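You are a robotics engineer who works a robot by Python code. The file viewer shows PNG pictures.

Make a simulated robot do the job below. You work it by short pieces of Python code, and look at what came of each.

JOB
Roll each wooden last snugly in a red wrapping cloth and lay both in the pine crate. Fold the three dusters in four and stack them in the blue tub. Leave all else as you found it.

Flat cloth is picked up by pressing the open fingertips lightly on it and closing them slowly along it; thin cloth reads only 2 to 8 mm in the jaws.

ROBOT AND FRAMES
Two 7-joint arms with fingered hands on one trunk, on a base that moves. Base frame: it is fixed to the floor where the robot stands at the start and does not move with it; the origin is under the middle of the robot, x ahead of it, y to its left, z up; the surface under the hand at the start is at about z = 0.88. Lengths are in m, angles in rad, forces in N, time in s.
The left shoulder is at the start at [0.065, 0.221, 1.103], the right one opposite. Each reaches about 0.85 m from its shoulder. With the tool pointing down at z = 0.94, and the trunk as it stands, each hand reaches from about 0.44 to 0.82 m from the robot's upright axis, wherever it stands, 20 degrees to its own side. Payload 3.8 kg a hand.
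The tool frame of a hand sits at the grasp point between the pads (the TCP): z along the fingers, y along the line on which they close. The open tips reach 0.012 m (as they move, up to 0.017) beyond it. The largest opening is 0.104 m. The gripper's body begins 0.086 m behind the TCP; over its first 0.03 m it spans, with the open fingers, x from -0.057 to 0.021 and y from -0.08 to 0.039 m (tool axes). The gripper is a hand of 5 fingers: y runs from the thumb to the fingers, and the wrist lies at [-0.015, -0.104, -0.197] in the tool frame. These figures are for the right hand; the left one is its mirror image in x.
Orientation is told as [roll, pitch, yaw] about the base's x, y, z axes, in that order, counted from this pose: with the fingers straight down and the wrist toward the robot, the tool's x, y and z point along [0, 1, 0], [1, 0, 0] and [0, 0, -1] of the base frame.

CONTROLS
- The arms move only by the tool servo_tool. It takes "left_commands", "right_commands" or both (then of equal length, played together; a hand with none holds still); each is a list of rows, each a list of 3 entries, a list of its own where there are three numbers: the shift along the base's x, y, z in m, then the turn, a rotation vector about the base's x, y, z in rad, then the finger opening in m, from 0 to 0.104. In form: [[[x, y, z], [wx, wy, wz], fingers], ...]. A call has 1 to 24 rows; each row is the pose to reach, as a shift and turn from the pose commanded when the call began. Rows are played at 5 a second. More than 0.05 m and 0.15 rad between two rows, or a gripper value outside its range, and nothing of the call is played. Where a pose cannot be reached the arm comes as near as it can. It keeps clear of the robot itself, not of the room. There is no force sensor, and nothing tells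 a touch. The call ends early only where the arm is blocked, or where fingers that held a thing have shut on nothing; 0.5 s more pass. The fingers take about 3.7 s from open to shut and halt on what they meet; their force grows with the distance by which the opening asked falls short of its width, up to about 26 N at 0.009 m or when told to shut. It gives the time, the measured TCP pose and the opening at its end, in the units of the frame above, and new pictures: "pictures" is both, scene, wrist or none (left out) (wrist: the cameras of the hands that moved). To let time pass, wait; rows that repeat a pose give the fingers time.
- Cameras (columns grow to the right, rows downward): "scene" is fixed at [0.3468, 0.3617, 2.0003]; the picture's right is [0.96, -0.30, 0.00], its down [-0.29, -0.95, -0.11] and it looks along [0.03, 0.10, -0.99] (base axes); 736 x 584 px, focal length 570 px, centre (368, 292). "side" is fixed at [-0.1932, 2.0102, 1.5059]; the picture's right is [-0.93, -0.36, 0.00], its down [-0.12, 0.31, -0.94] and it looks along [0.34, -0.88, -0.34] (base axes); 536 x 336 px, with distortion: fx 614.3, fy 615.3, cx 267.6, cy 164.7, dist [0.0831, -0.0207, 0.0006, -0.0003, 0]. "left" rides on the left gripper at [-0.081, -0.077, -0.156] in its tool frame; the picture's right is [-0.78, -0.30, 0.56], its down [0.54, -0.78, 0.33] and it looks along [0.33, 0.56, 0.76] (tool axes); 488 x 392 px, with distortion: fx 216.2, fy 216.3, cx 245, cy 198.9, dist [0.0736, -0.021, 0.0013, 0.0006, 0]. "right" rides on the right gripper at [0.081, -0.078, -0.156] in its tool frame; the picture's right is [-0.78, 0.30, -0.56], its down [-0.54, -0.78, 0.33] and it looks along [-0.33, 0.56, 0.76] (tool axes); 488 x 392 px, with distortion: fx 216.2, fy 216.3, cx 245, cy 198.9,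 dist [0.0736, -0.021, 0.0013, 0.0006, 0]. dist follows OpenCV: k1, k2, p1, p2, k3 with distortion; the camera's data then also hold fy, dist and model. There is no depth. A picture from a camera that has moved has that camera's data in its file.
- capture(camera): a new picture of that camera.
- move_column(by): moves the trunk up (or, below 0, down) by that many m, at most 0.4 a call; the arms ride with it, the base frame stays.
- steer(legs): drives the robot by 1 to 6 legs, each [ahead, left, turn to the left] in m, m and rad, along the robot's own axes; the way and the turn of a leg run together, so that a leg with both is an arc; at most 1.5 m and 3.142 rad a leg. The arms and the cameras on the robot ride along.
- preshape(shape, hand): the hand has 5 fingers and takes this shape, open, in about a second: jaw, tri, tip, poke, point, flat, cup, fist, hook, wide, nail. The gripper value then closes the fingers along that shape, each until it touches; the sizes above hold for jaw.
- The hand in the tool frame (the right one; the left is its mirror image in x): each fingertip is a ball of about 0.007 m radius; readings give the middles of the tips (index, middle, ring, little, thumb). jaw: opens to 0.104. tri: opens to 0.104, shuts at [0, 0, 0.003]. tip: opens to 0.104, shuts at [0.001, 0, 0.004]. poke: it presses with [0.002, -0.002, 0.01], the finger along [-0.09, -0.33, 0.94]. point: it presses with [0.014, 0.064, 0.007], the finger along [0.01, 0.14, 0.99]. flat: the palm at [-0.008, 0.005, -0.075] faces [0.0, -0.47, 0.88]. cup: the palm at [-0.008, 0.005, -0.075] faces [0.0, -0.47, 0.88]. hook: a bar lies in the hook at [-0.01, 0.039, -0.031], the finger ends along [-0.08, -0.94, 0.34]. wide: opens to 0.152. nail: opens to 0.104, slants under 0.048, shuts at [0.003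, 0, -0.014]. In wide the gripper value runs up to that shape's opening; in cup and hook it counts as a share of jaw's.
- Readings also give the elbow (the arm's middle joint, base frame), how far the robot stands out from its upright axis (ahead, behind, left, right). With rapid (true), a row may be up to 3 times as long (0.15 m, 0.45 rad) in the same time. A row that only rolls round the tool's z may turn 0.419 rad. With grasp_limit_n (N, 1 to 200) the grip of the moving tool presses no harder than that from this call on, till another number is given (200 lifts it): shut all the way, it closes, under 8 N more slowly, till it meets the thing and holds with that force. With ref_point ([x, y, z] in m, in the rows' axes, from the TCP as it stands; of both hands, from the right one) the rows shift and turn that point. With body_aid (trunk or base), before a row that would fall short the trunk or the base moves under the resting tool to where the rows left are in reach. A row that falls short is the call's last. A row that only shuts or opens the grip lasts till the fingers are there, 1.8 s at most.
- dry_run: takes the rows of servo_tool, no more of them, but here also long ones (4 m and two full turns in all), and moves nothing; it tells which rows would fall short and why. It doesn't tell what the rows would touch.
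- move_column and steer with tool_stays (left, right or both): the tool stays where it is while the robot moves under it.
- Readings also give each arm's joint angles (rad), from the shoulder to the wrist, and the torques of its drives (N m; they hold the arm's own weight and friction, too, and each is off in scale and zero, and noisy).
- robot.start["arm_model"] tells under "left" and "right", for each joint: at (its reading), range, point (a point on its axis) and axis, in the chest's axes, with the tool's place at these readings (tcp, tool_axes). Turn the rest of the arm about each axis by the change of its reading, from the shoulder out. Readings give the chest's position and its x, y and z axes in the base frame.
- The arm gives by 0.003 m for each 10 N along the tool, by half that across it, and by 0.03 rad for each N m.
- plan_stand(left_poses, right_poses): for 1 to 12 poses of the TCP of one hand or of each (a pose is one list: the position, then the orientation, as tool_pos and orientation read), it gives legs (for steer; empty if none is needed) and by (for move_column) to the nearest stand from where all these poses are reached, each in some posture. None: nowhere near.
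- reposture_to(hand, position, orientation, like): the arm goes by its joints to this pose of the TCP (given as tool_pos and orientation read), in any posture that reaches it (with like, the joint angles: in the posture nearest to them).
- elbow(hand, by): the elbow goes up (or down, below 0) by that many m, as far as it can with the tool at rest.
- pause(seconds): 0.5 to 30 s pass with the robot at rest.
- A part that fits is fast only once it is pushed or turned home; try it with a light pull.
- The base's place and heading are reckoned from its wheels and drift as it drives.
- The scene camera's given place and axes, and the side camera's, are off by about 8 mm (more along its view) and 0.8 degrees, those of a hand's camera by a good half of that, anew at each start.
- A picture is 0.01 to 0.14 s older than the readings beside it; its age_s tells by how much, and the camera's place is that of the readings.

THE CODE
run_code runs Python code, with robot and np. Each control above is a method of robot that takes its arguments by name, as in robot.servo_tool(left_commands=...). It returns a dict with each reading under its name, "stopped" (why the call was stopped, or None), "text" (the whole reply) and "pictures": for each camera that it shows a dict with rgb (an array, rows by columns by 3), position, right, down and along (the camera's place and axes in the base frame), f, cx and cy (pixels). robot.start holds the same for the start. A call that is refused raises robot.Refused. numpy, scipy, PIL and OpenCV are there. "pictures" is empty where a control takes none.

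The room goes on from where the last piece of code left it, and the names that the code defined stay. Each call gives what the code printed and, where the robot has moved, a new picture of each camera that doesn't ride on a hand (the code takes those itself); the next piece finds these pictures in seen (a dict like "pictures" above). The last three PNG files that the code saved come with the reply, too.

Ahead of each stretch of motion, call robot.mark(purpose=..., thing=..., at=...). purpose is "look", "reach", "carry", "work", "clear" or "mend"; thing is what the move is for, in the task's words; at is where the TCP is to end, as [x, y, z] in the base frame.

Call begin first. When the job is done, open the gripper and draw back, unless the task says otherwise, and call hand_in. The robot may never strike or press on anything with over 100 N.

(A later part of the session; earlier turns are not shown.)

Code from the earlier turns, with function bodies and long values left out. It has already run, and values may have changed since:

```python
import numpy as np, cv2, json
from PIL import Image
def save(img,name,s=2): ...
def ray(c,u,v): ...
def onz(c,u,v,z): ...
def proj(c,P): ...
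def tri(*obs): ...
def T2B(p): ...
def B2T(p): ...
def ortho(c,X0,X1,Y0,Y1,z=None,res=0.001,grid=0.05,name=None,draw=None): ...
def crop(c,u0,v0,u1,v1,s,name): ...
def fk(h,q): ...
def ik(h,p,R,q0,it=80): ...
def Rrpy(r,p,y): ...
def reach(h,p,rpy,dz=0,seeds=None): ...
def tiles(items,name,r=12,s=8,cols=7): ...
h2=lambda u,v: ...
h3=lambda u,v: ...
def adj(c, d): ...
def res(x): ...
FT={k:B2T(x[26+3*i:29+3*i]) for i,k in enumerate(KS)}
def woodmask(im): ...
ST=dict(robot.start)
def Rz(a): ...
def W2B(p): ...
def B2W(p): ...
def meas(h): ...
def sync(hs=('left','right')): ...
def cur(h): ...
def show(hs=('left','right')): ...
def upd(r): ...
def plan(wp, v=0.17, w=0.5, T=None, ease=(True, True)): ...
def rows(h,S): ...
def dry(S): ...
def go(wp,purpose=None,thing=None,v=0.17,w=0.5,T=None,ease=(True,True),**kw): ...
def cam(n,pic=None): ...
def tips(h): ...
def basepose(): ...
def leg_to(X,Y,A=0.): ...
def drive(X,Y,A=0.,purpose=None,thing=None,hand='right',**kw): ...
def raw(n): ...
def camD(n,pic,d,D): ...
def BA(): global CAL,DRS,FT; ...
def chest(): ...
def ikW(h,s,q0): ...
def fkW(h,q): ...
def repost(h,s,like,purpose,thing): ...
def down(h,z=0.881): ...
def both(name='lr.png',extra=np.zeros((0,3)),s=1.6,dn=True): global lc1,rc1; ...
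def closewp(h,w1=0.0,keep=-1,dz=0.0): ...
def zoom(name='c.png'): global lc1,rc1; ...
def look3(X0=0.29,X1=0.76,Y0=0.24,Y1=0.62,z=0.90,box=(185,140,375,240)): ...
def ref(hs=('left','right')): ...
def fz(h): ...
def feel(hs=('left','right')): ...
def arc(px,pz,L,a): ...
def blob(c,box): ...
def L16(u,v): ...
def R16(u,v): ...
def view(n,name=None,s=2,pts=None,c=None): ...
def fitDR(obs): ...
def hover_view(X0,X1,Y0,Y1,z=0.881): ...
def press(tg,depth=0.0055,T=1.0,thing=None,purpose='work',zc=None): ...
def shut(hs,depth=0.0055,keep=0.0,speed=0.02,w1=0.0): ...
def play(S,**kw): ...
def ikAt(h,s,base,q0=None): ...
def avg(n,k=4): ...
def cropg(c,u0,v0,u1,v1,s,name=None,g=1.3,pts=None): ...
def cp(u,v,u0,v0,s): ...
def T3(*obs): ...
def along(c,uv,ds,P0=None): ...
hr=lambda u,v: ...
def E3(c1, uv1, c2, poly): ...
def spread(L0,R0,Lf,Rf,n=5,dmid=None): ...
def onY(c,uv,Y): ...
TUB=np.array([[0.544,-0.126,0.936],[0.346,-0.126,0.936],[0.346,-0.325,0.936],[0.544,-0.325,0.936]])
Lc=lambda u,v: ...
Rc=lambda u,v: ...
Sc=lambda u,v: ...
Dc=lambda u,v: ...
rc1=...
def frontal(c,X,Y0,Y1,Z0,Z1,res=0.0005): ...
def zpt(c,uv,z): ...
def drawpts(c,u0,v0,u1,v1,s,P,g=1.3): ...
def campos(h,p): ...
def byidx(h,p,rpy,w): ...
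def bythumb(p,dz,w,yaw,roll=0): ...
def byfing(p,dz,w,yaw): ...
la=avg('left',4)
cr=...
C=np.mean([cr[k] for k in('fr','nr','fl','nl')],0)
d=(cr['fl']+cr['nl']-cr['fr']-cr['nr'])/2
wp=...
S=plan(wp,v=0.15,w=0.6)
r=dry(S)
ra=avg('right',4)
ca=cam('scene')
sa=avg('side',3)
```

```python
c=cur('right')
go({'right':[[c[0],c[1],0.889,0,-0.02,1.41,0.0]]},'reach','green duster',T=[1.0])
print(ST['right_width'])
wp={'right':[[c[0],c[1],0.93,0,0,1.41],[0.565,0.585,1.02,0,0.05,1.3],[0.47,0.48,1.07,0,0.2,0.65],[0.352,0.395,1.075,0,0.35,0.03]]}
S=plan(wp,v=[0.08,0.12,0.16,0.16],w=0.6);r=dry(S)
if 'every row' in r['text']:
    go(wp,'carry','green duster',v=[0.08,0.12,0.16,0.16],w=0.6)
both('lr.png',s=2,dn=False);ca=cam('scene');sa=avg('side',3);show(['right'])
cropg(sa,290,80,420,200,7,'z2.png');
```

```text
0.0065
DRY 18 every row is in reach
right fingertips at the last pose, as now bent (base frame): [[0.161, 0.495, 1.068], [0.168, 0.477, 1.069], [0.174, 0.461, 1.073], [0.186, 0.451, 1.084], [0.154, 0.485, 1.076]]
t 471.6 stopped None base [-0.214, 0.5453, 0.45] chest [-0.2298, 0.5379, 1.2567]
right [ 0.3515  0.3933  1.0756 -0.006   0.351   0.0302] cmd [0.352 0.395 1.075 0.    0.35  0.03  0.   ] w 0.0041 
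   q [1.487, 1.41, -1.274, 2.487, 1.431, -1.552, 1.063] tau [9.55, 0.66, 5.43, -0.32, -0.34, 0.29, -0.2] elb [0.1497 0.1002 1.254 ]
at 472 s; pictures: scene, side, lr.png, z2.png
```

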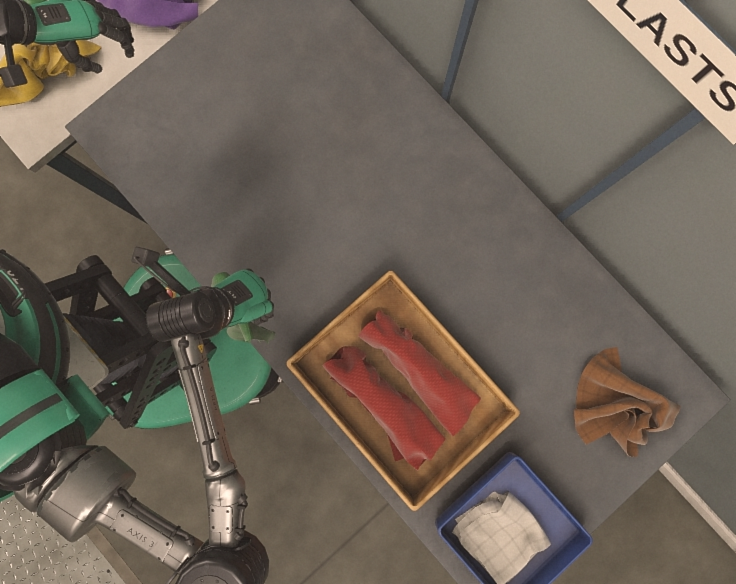

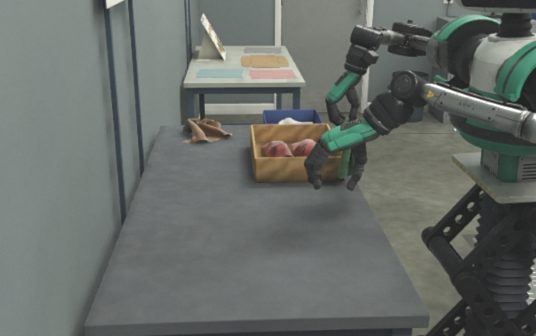

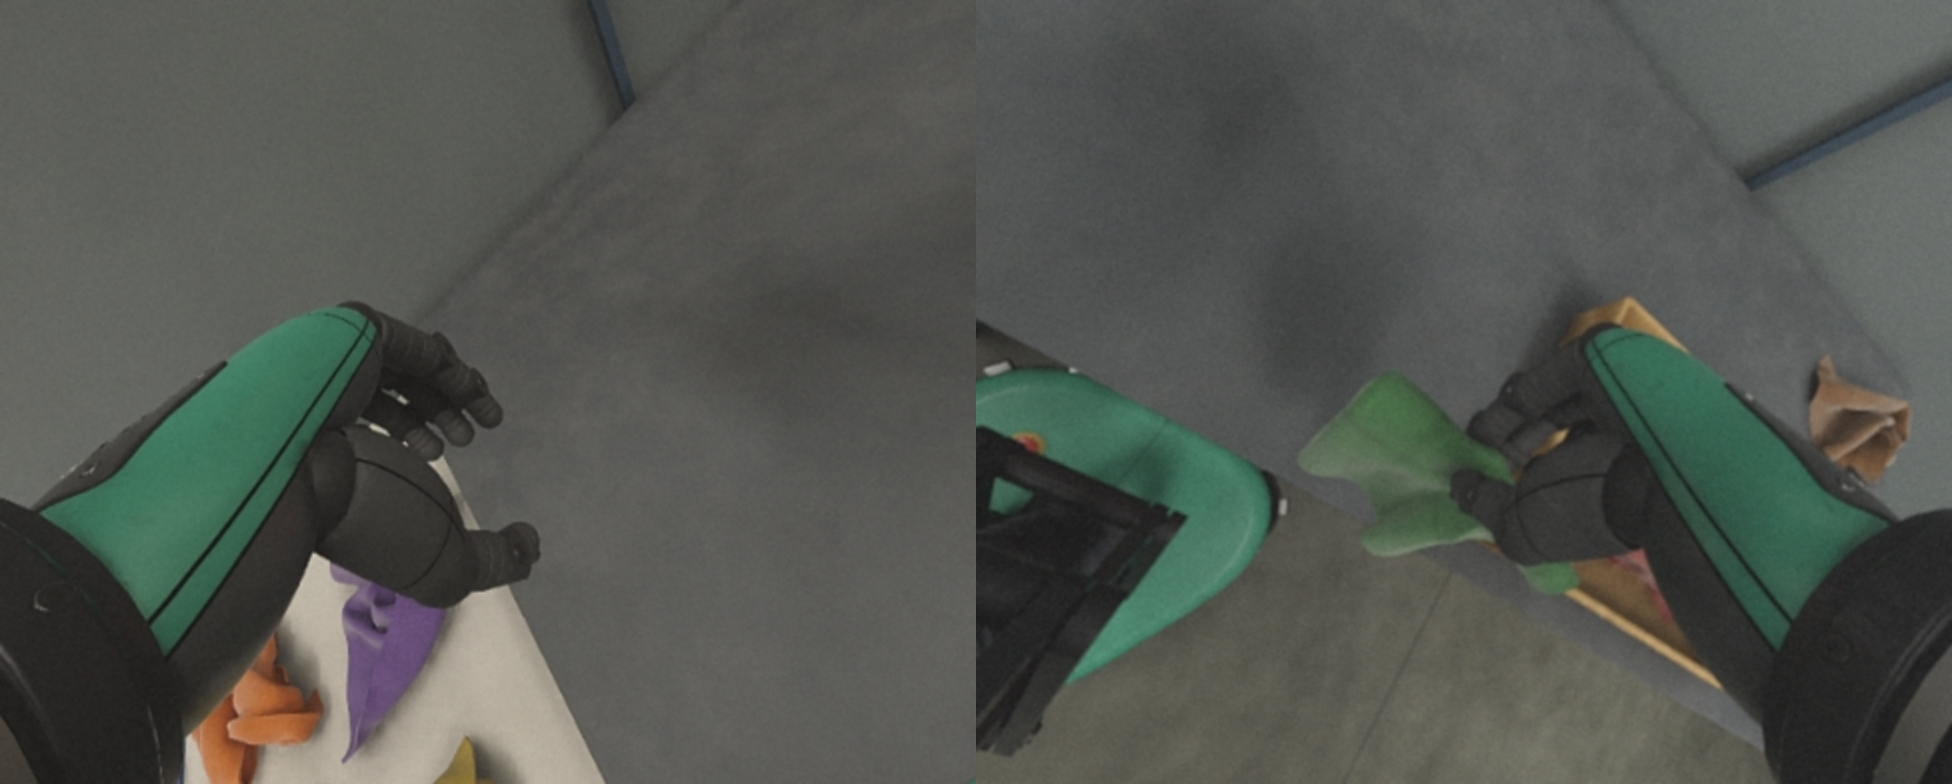

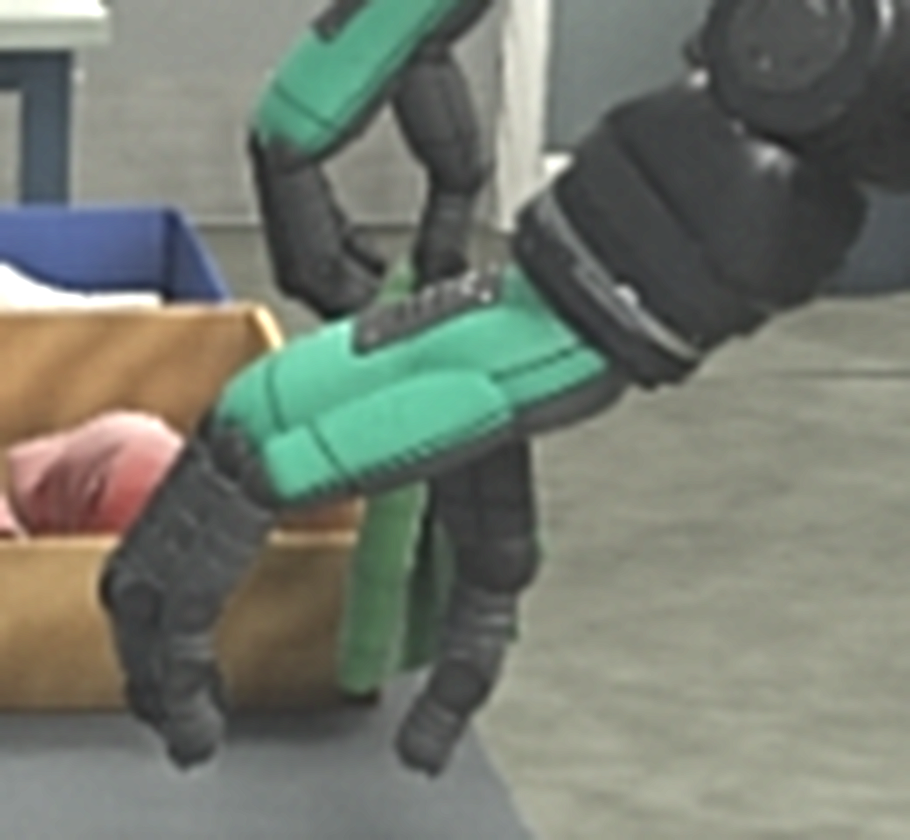

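```python
for Y in [0.40,0.43,0.455]:
    o,r=ray(sa,*cp(360,692,290,80,7));a=np.ravel(B2T(o));b=np.ravel(B2T(o+r));print(a+(b-a)*(Y-a[1])/(b[1]-a[1]))
print(T3((sa,cp(360,692,290,80,7)),(rc1,hr(1302,462))))
print(FT,TUB,basepose(),leg_to(0.05,0.0,0.))
```

```text
[0.3716 0.4    0.9323]
[0.3772 0.43   0.9438]
[0.3818 0.455  0.9533]
(array([0.3493, 0.4344, 0.9438]), array([0.0282, 0.0282]))
{'Bfr': array([0.7274, 0.305 , 0.8796]), 'Bfl': array([0.7282, 0.578 , 0.8797]), 'Afr': array([0.7259, 0.6368, 0.88  ]), 'Afl': array([0.7273, 0.9075, 0.8792]), 'Anl': array([0.3227, 0.915 , 0.8788]), 'Anr': array([0.3222, 0.6434, 0.8793]), 'Bnl': array([0.3245, 0.5843, 0.8789]), 'Bnr': array([0.323 , 0.3107, 0.8793]), 'Cfr': array([ 0.5988, -0.0694,  0.9521]), 'Cnr': array([ 0.3384, -0.0707,  0.952 ]), 'Cnl': array([0.3384, 0.2789, 0.9524]), 'Cfl': array([0.5975, 0.2807, 0.9514]), 'G': array([ 0.6596, -0.1322,  0.8865]), 'W': array([0.7548, 0.0696, 0.9082]), 'Tfl': array([ 0.5428, -0.1253,  0.9355])} [[ 0.544 -0.126  0.936]
 [ 0.346 -0.126  0.936]
 [ 0.346 -0.325  0.936]
 [ 0.544 -0.325  0.936]] [0.0385 0.6018 0.0282] [0.003044302015005259, -0.6018794133202541, -0.028221250645645412]
at 472 s; pictures: none, as the robot has not moved
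```

```python
go({'right':[[0.352,0.395,1.105]]},'carry','green duster',T=[0.5])
r=drive(0.05,0.0,0.0,'carry','green duster')
rl=raw('left');rr=raw('right');both('lr.png',s=2,dn=False,extra=np.array([FT[k] for k in ('Cfl','Cfr','Cnl','Cnr')]+list(TUB)));show()
```

```text
leg [0.0030865250943470377, -0.60178876082279, -0.028221250645645412] None [0.0441 0.0181 0.0002]
t 477.3 stopped None base [0.0301, 0.0151, 0.422] chest [0.0165, 0.0039, 1.2568]
left [ 0.4732  0.2488  1.1004 -0.047  -0.103  -0.2318] cmd [ 0.4732  0.2488  1.1004 -0.047  -0.103  -0.2318  0.045 ] w 0.044 
   q [0.979, 1.477, -0.815, 2.334, 1.194, -1.066, 0.705] tau [8.74, 4.58, 7.18, -0.21, -0.45, 0.61, 0.05] elb [0.119  0.5247 1.2421]
right [ 0.352  -0.2036  1.1046 -0.001   0.351   0.0042] cmd [ 0.352  -0.2036  1.1046 -0.001   0.351   0.0042  0.    ] w 0.0041 
   q [1.538, 1.388, -1.213, 2.463, 1.52, -1.62, 1.056] tau [9.08, 0.46, 5.37, -0.53, -0.38, 0.4, -0.12] elb [ 0.1479 -0.488   1.259 ]
at 478 s; pictures: scene, side, lr.png
```

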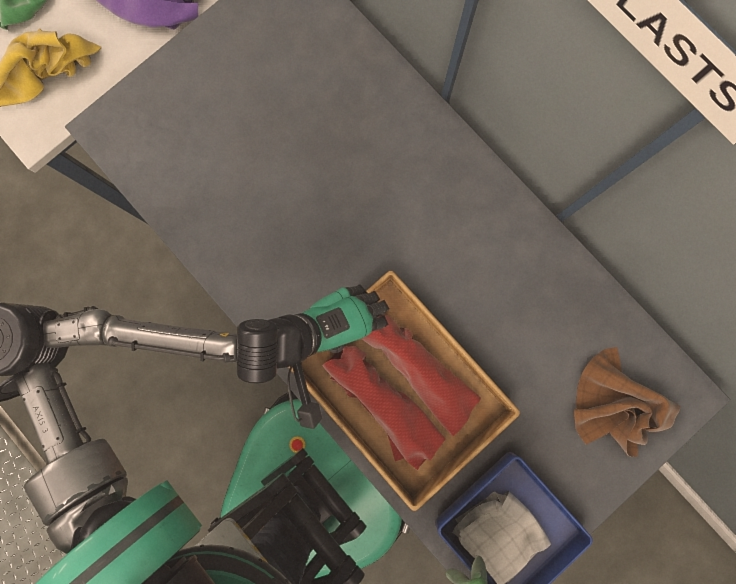

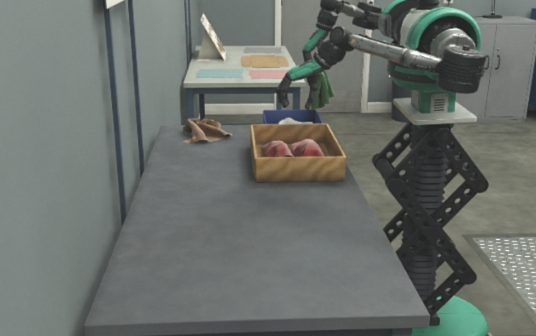

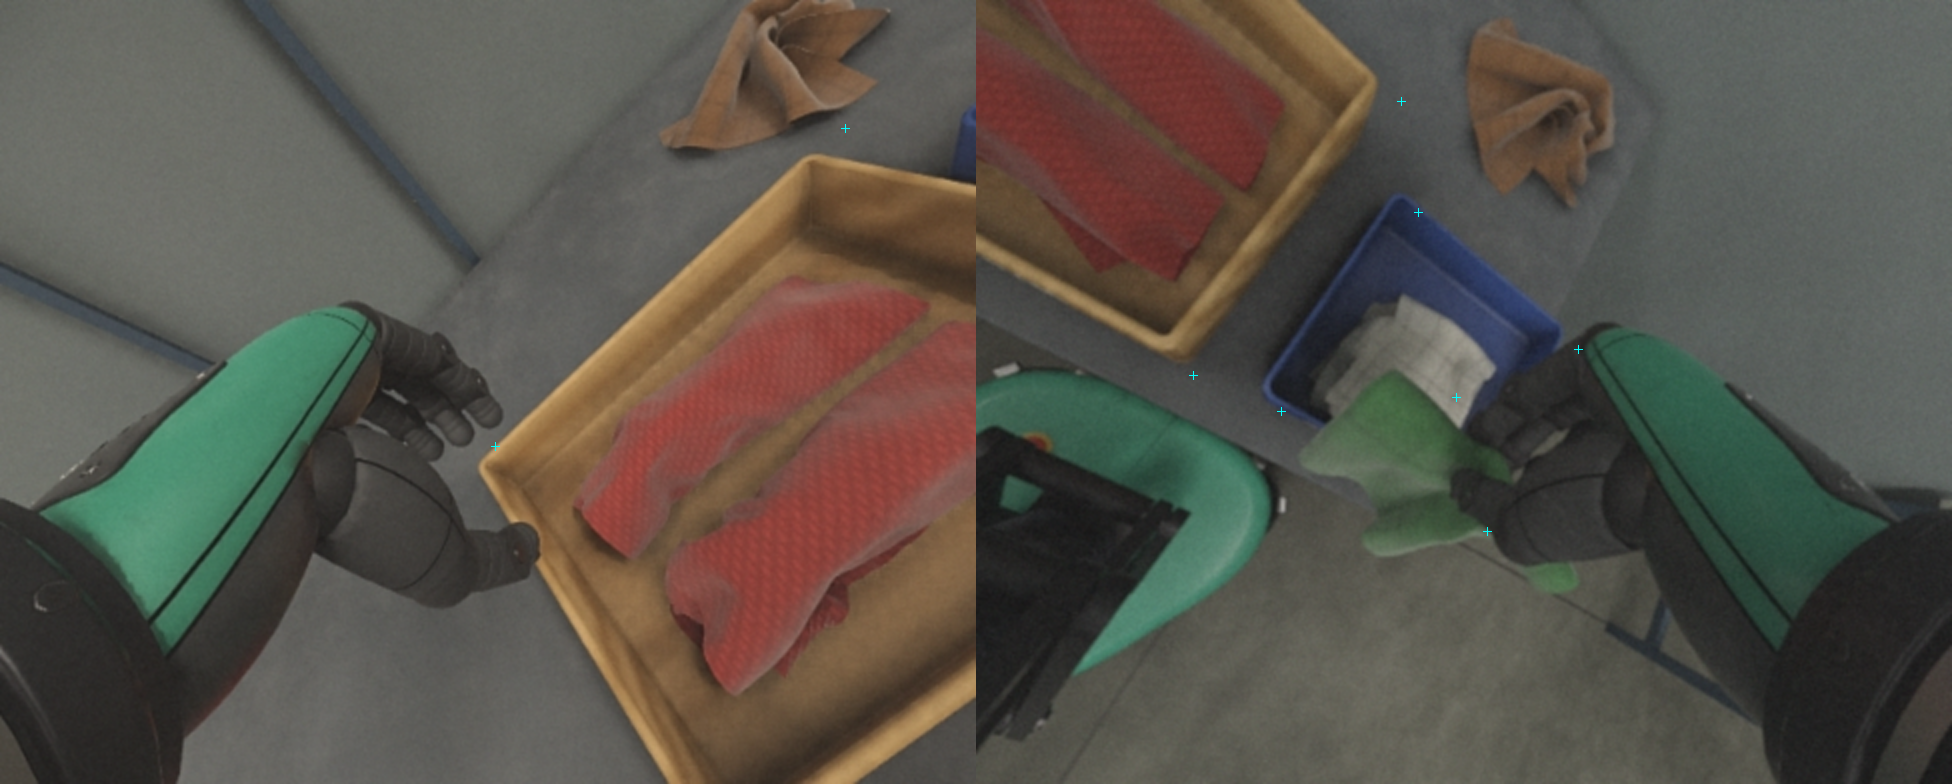

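```python
fitDR([('left',rl,np.array(h2(480,464)),FT['Cfl']),('left',rl,np.array(h2(809,156)),FT['Cfr']),('right',rr,np.array(hr(1376,78)),FT['Cfr']),('right',rr,np.array(hr(1180,361)),FT['Cnr']),('right',rr,np.array(hr(1399,196)),TUB[0]),('right',rr,np.array(hr(1264,388)),TUB[1]),('right',rr,np.array(hr(1562,333)),TUB[3])])
sync();show()
both('lr.png',s=2,dn=False,extra=np.array([FT[k] for k in ('Cfl','Cfr','Cnl','Cnr')]+list(TUB)))
sa=avg('side',8);ca=avg('scene',4)
cropg(sa,255,20,365,140,8,'z2.png');cropg(ca,420,440,600,584,5,'z3.png');
```

```text
DR [ 0.0088  0.0093 -0.0212] res [ 0.1  1.   2.7 -2.7  2.1 -1.2 -4.  -2.3  1.1 -2.5  0.2  2.8  3.1 -1.7 -0.1 -0.5 -3.1] base [ 0.0425  0.0099 -0.0242]
t 477.3 stopped None base [0.0301, 0.0151, 0.422] chest [0.0165, 0.0039, 1.2568]
left [ 0.4771  0.23    1.1004 -0.047  -0.103  -0.2562] cmd [ 0.4771  0.23    1.1004 -0.047  -0.103  -0.2562  0.045 ] w 0.044 
   q [0.979, 1.477, -0.815, 2.334, 1.194, -1.066, 0.705] tau [8.74, 4.58, 7.18, -0.21, -0.45, 0.61, 0.05] elb [0.1298 0.5146 1.2421]
right [ 0.3448 -0.2192  1.1046 -0.001   0.351  -0.0202] cmd [ 0.3448 -0.2192  1.1046 -0.001   0.351  -0.0202  0.    ] w 0.0041 
   q [1.538, 1.388, -1.213, 2.463, 1.52, -1.62, 1.056] tau [9.08, 0.46, 5.37, -0.53, -0.38, 0.4, -0.12] elb [ 0.1339 -0.4985  1.259 ]
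at 478 s; pictures: lr.png, z2.png, z3.png
```

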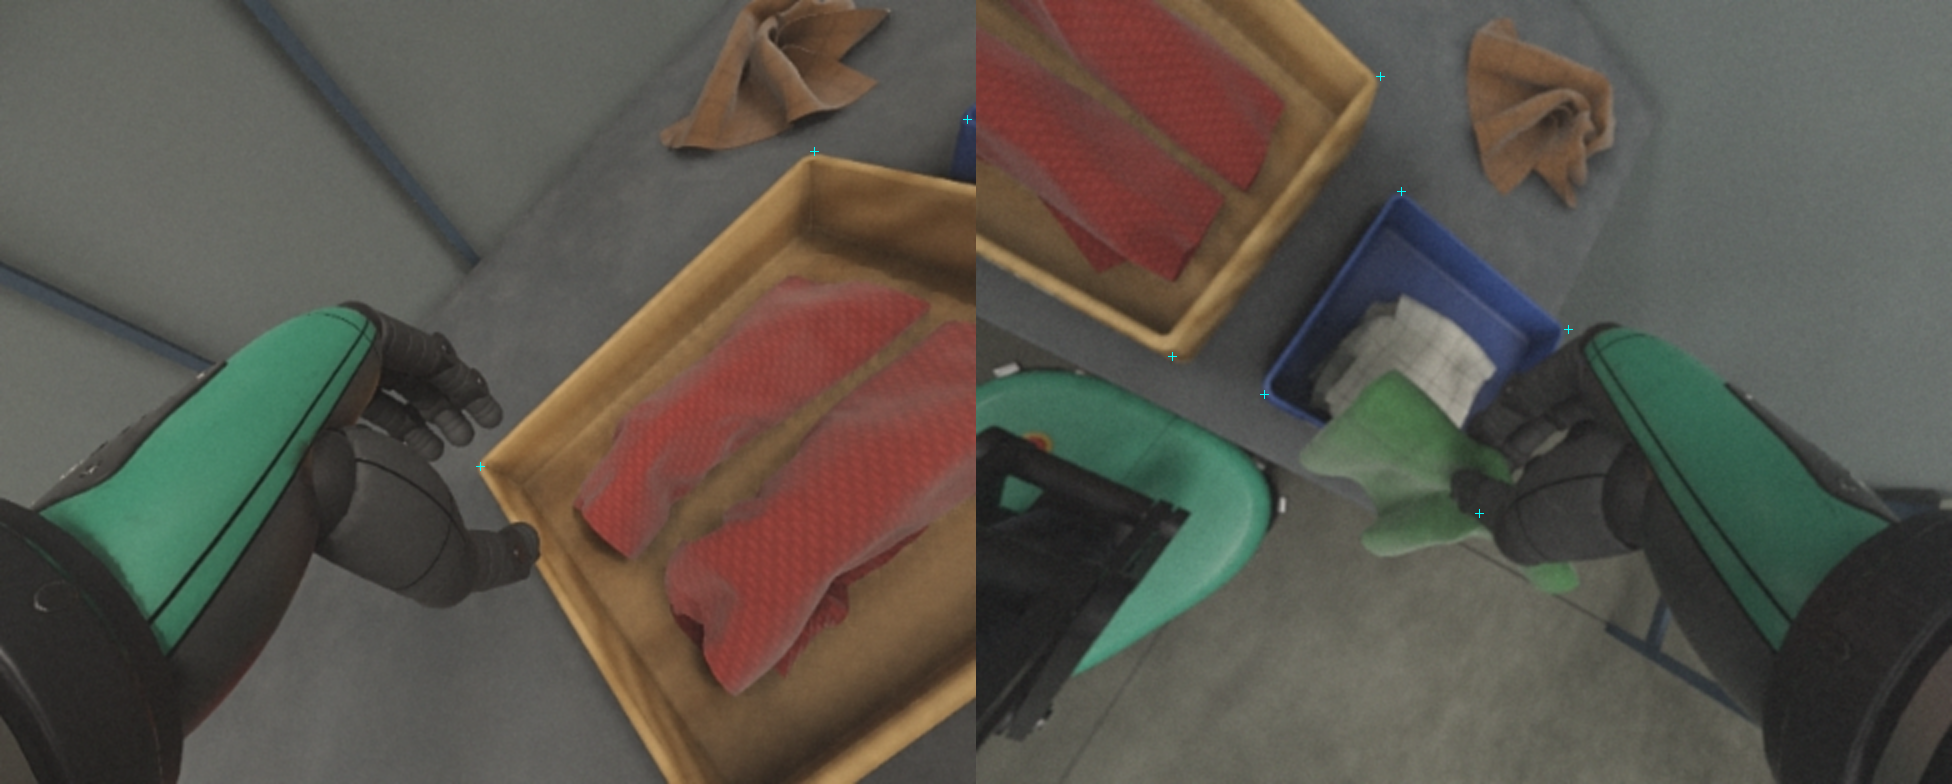

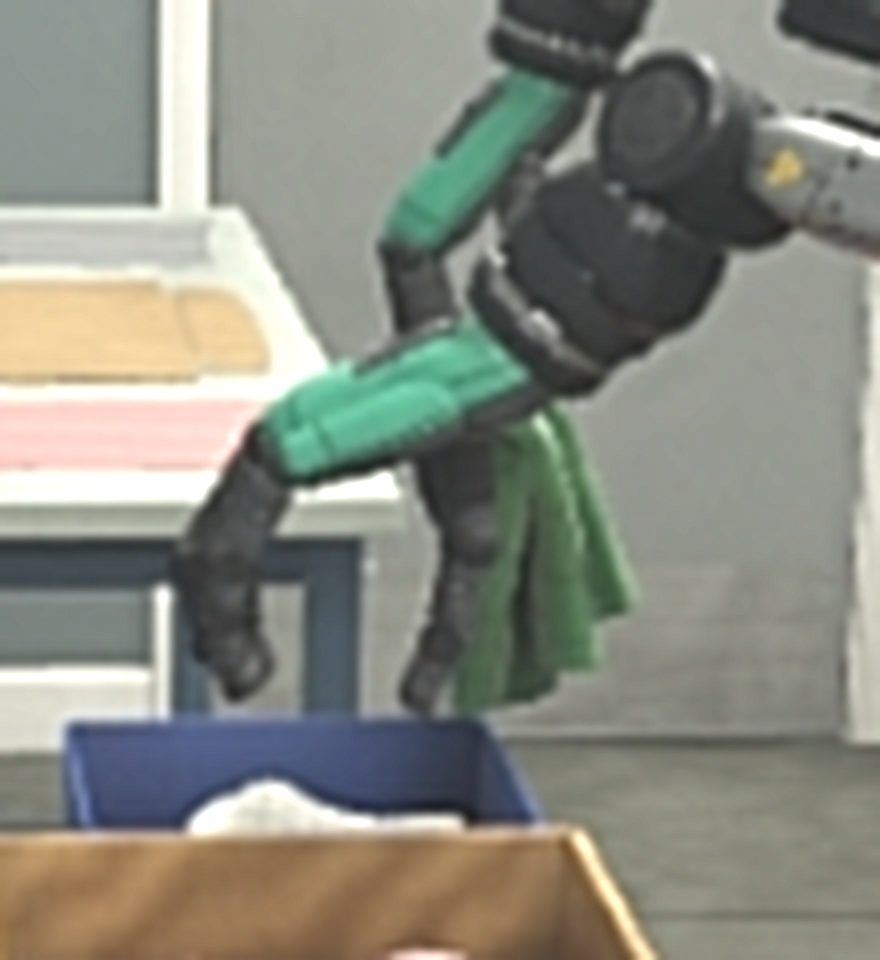

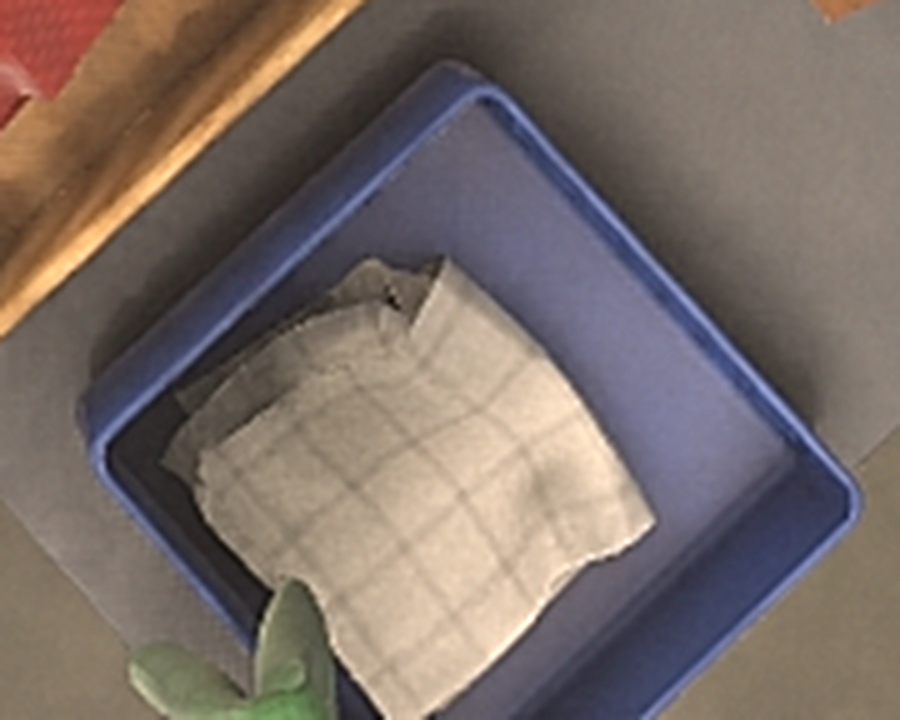

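```python
Y=-0.217
wp={'right':[[0.316,Y,1.07,0,0.45,0],[0.313,Y,1.012,0,0.53,0],[0.352,Y,0.974,0,0.58,0],[0.40,Y,0.960,0,0.55,0],[0.44,Y,0.948,0,0.48,0],[0.468,Y,0.936,0,0.40,0]]}
S=plan(wp,v=0.10);r=dry(S)
if 'every row' in r['text']:
    go(wp,'carry','green duster',v=0.10)
both('lr.png',s=2,dn=False,extra=TUB);sa=avg('side',6);ca=avg('scene',3);show(['right'])
cropg(sa,245,50,345,140,9,'z2.png');cropg(ca,420,440,600,584,5,'z3.png');
```

```text
DRY 14 every row is in reach
right fingertips at the last pose, as now bent (base frame): [[0.518, 0.004, 0.928], [0.522, -0.012, 0.931], [0.527, -0.028, 0.935], [0.539, -0.037, 0.945], [0.509, -0.004, 0.937]]
t 482.3 stopped None base [0.0299, 0.0156, 0.422] chest [0.0159, 0.0064, 1.2557]
right [ 0.4679 -0.2155  0.9365 -0.007   0.4     0.0008] cmd [ 0.468 -0.217  0.936  0.     0.4   -0.     0.   ] w 0.0041 
   q [1.271, 1.056, -1.449, 1.943, 1.15, -1.312, 0.895] tau [14.36, 2.47, 6.95, 2.17, -0.33, 0.36, -0.1] elb [ 0.2148 -0.4573  1.2001]
at 482 s; pictures: scene, side, lr.png, z2.png, z3.png
```

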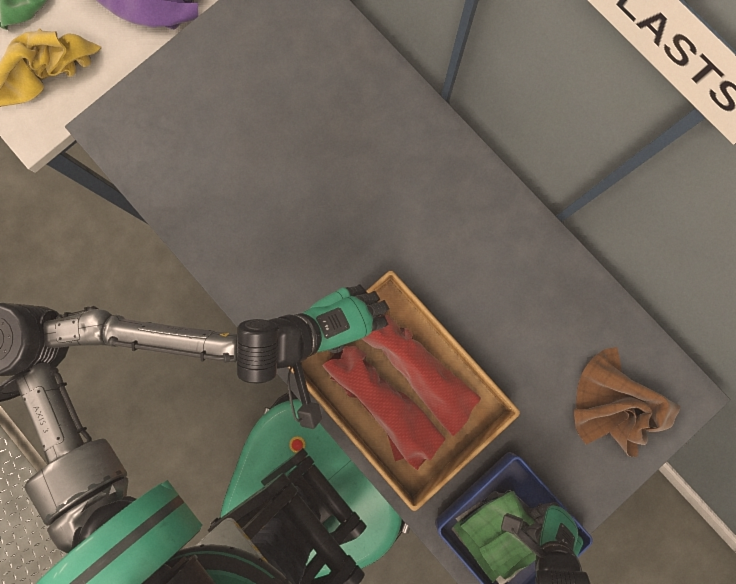

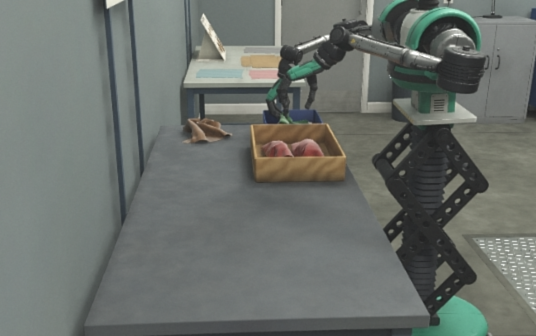

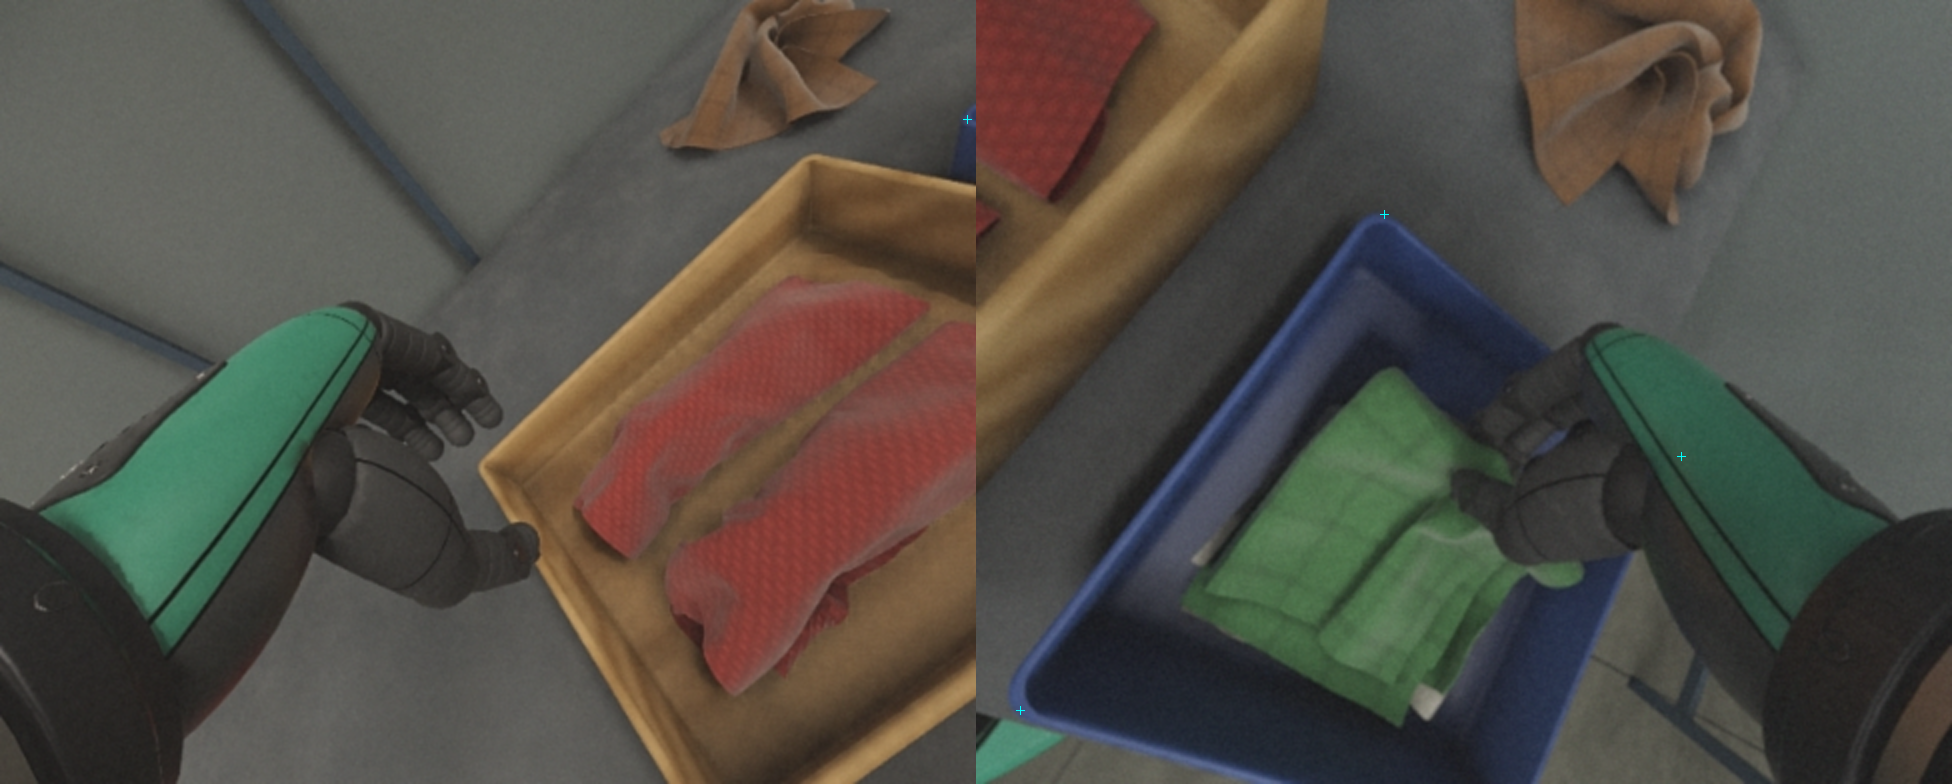

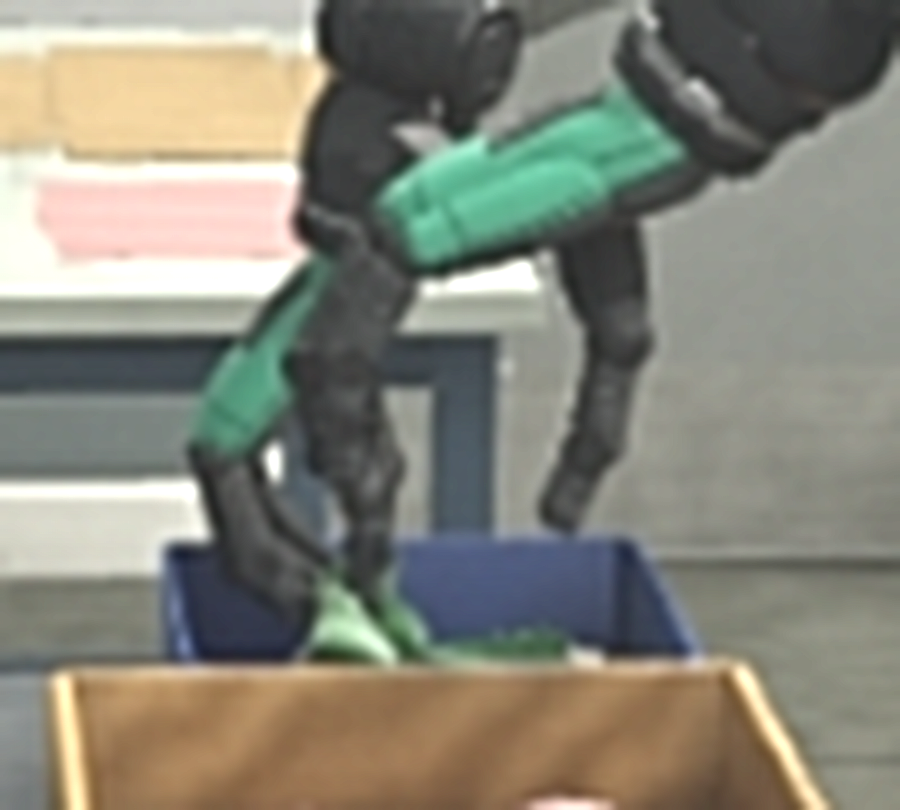

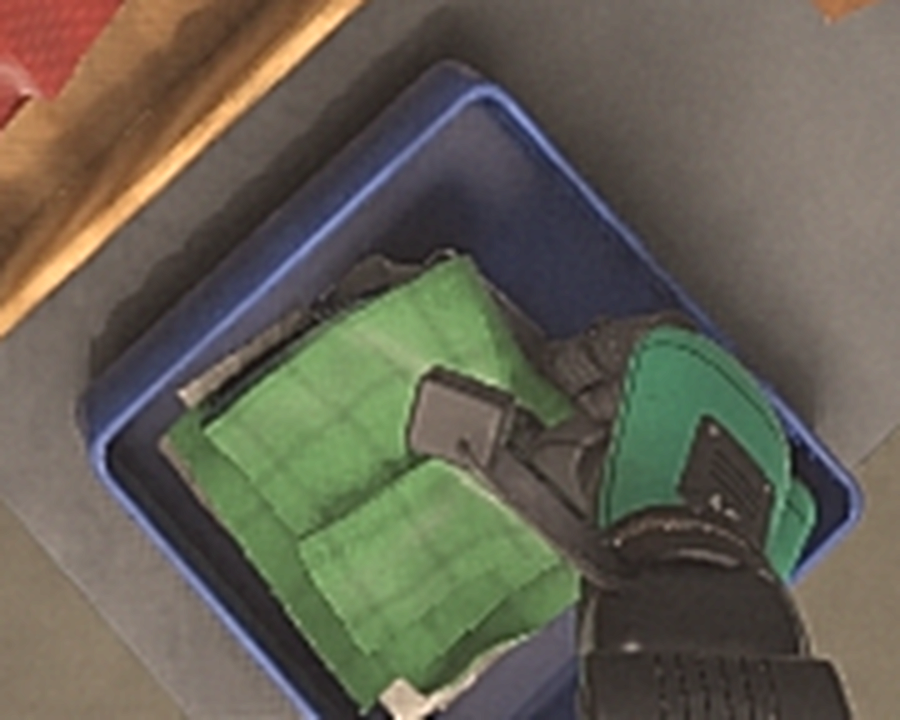

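```python
ra=avg('right',10);la=avg('left',10);ca=avg('scene',8);sa=avg('side',10)
a=cropg(la,320,0,460,90,7,g=1.5);b=cropg(ra,255,0,405,126,5,g=1.6)
Image.fromarray(np.hstack([a,b])).save('z.png');cropg(ca,560,335,695,470,8,'z2.png');cropg(sa,175,110,240,150,15,'z3.png');
```

```text
at 482 s; pictures: z.png, z2.png, z3.png
```

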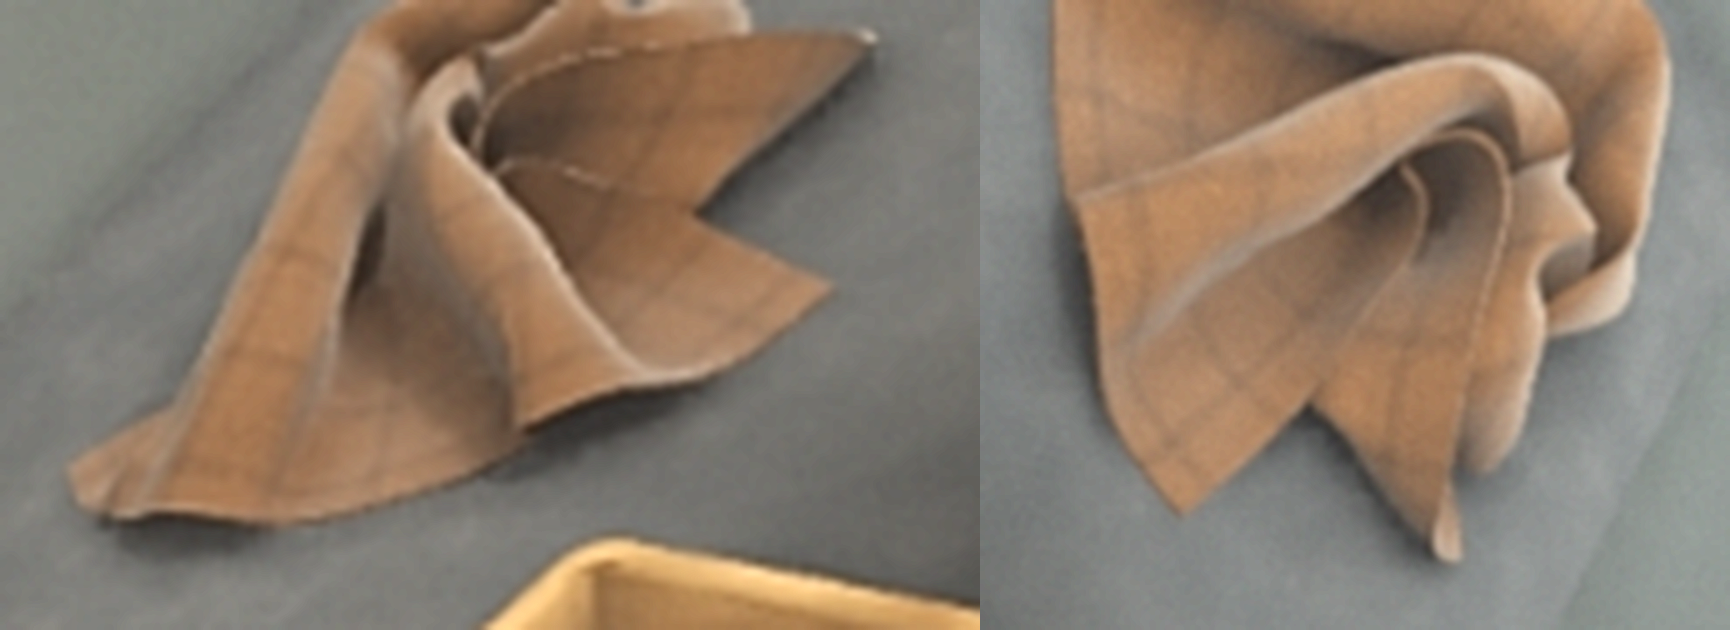

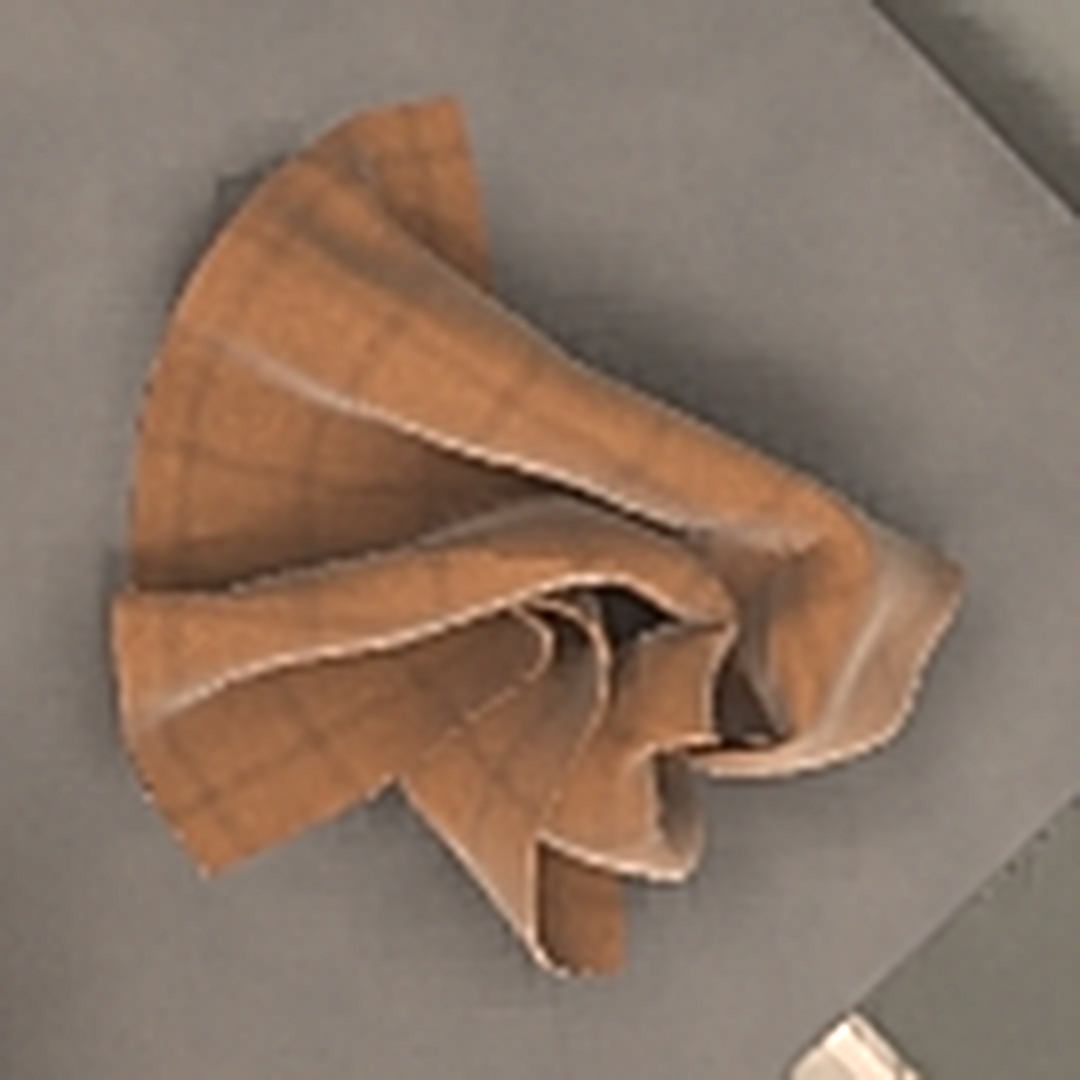

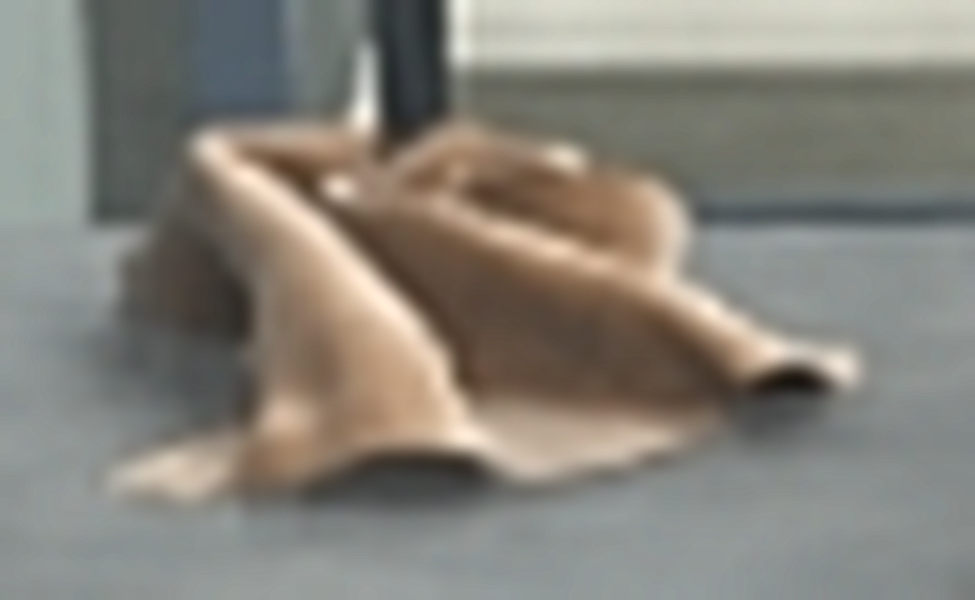

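```python
Y=-0.217
go({'right':[[0.472,Y,0.923,0,0.36,0]]},'carry','green duster',T=[0.5])
wp={'right':[[0.475,Y,0.923,0,0.28,0,0.012],[0.484,Y,0.925,0,0.08,0,0.032],[0.488,Y,0.955,0,0.02,0,0.038],[0.51,Y-0.005,0.995,0,-0.03,0,0.042]]}
go(wp,'clear','green duster',T=[0.5,0.8,0.5,0.5],ease=(True,False))
go({'right':[[0.58,-0.245,1.0,0,-0.1,0,0.046],[0.645,-0.265,0.975,0,-0.15,0,0.05]]},'reach','brown duster',T=[0.55,0.7],ease=(False,True))
ra=avg('right',8);la=avg('left',6);ca=avg('scene',4);sa=avg('side',6)
cropg(ra,60,40,330,330,3.5,'z.png',g=1.6);cropg(ca,420,440,600,584,5,'z3.png');cropg(sa,245,90,345,140,9,'z2.png');
```

```text
at 488 s; pictures: scene, side, z.png, z3.png, z2.png
```

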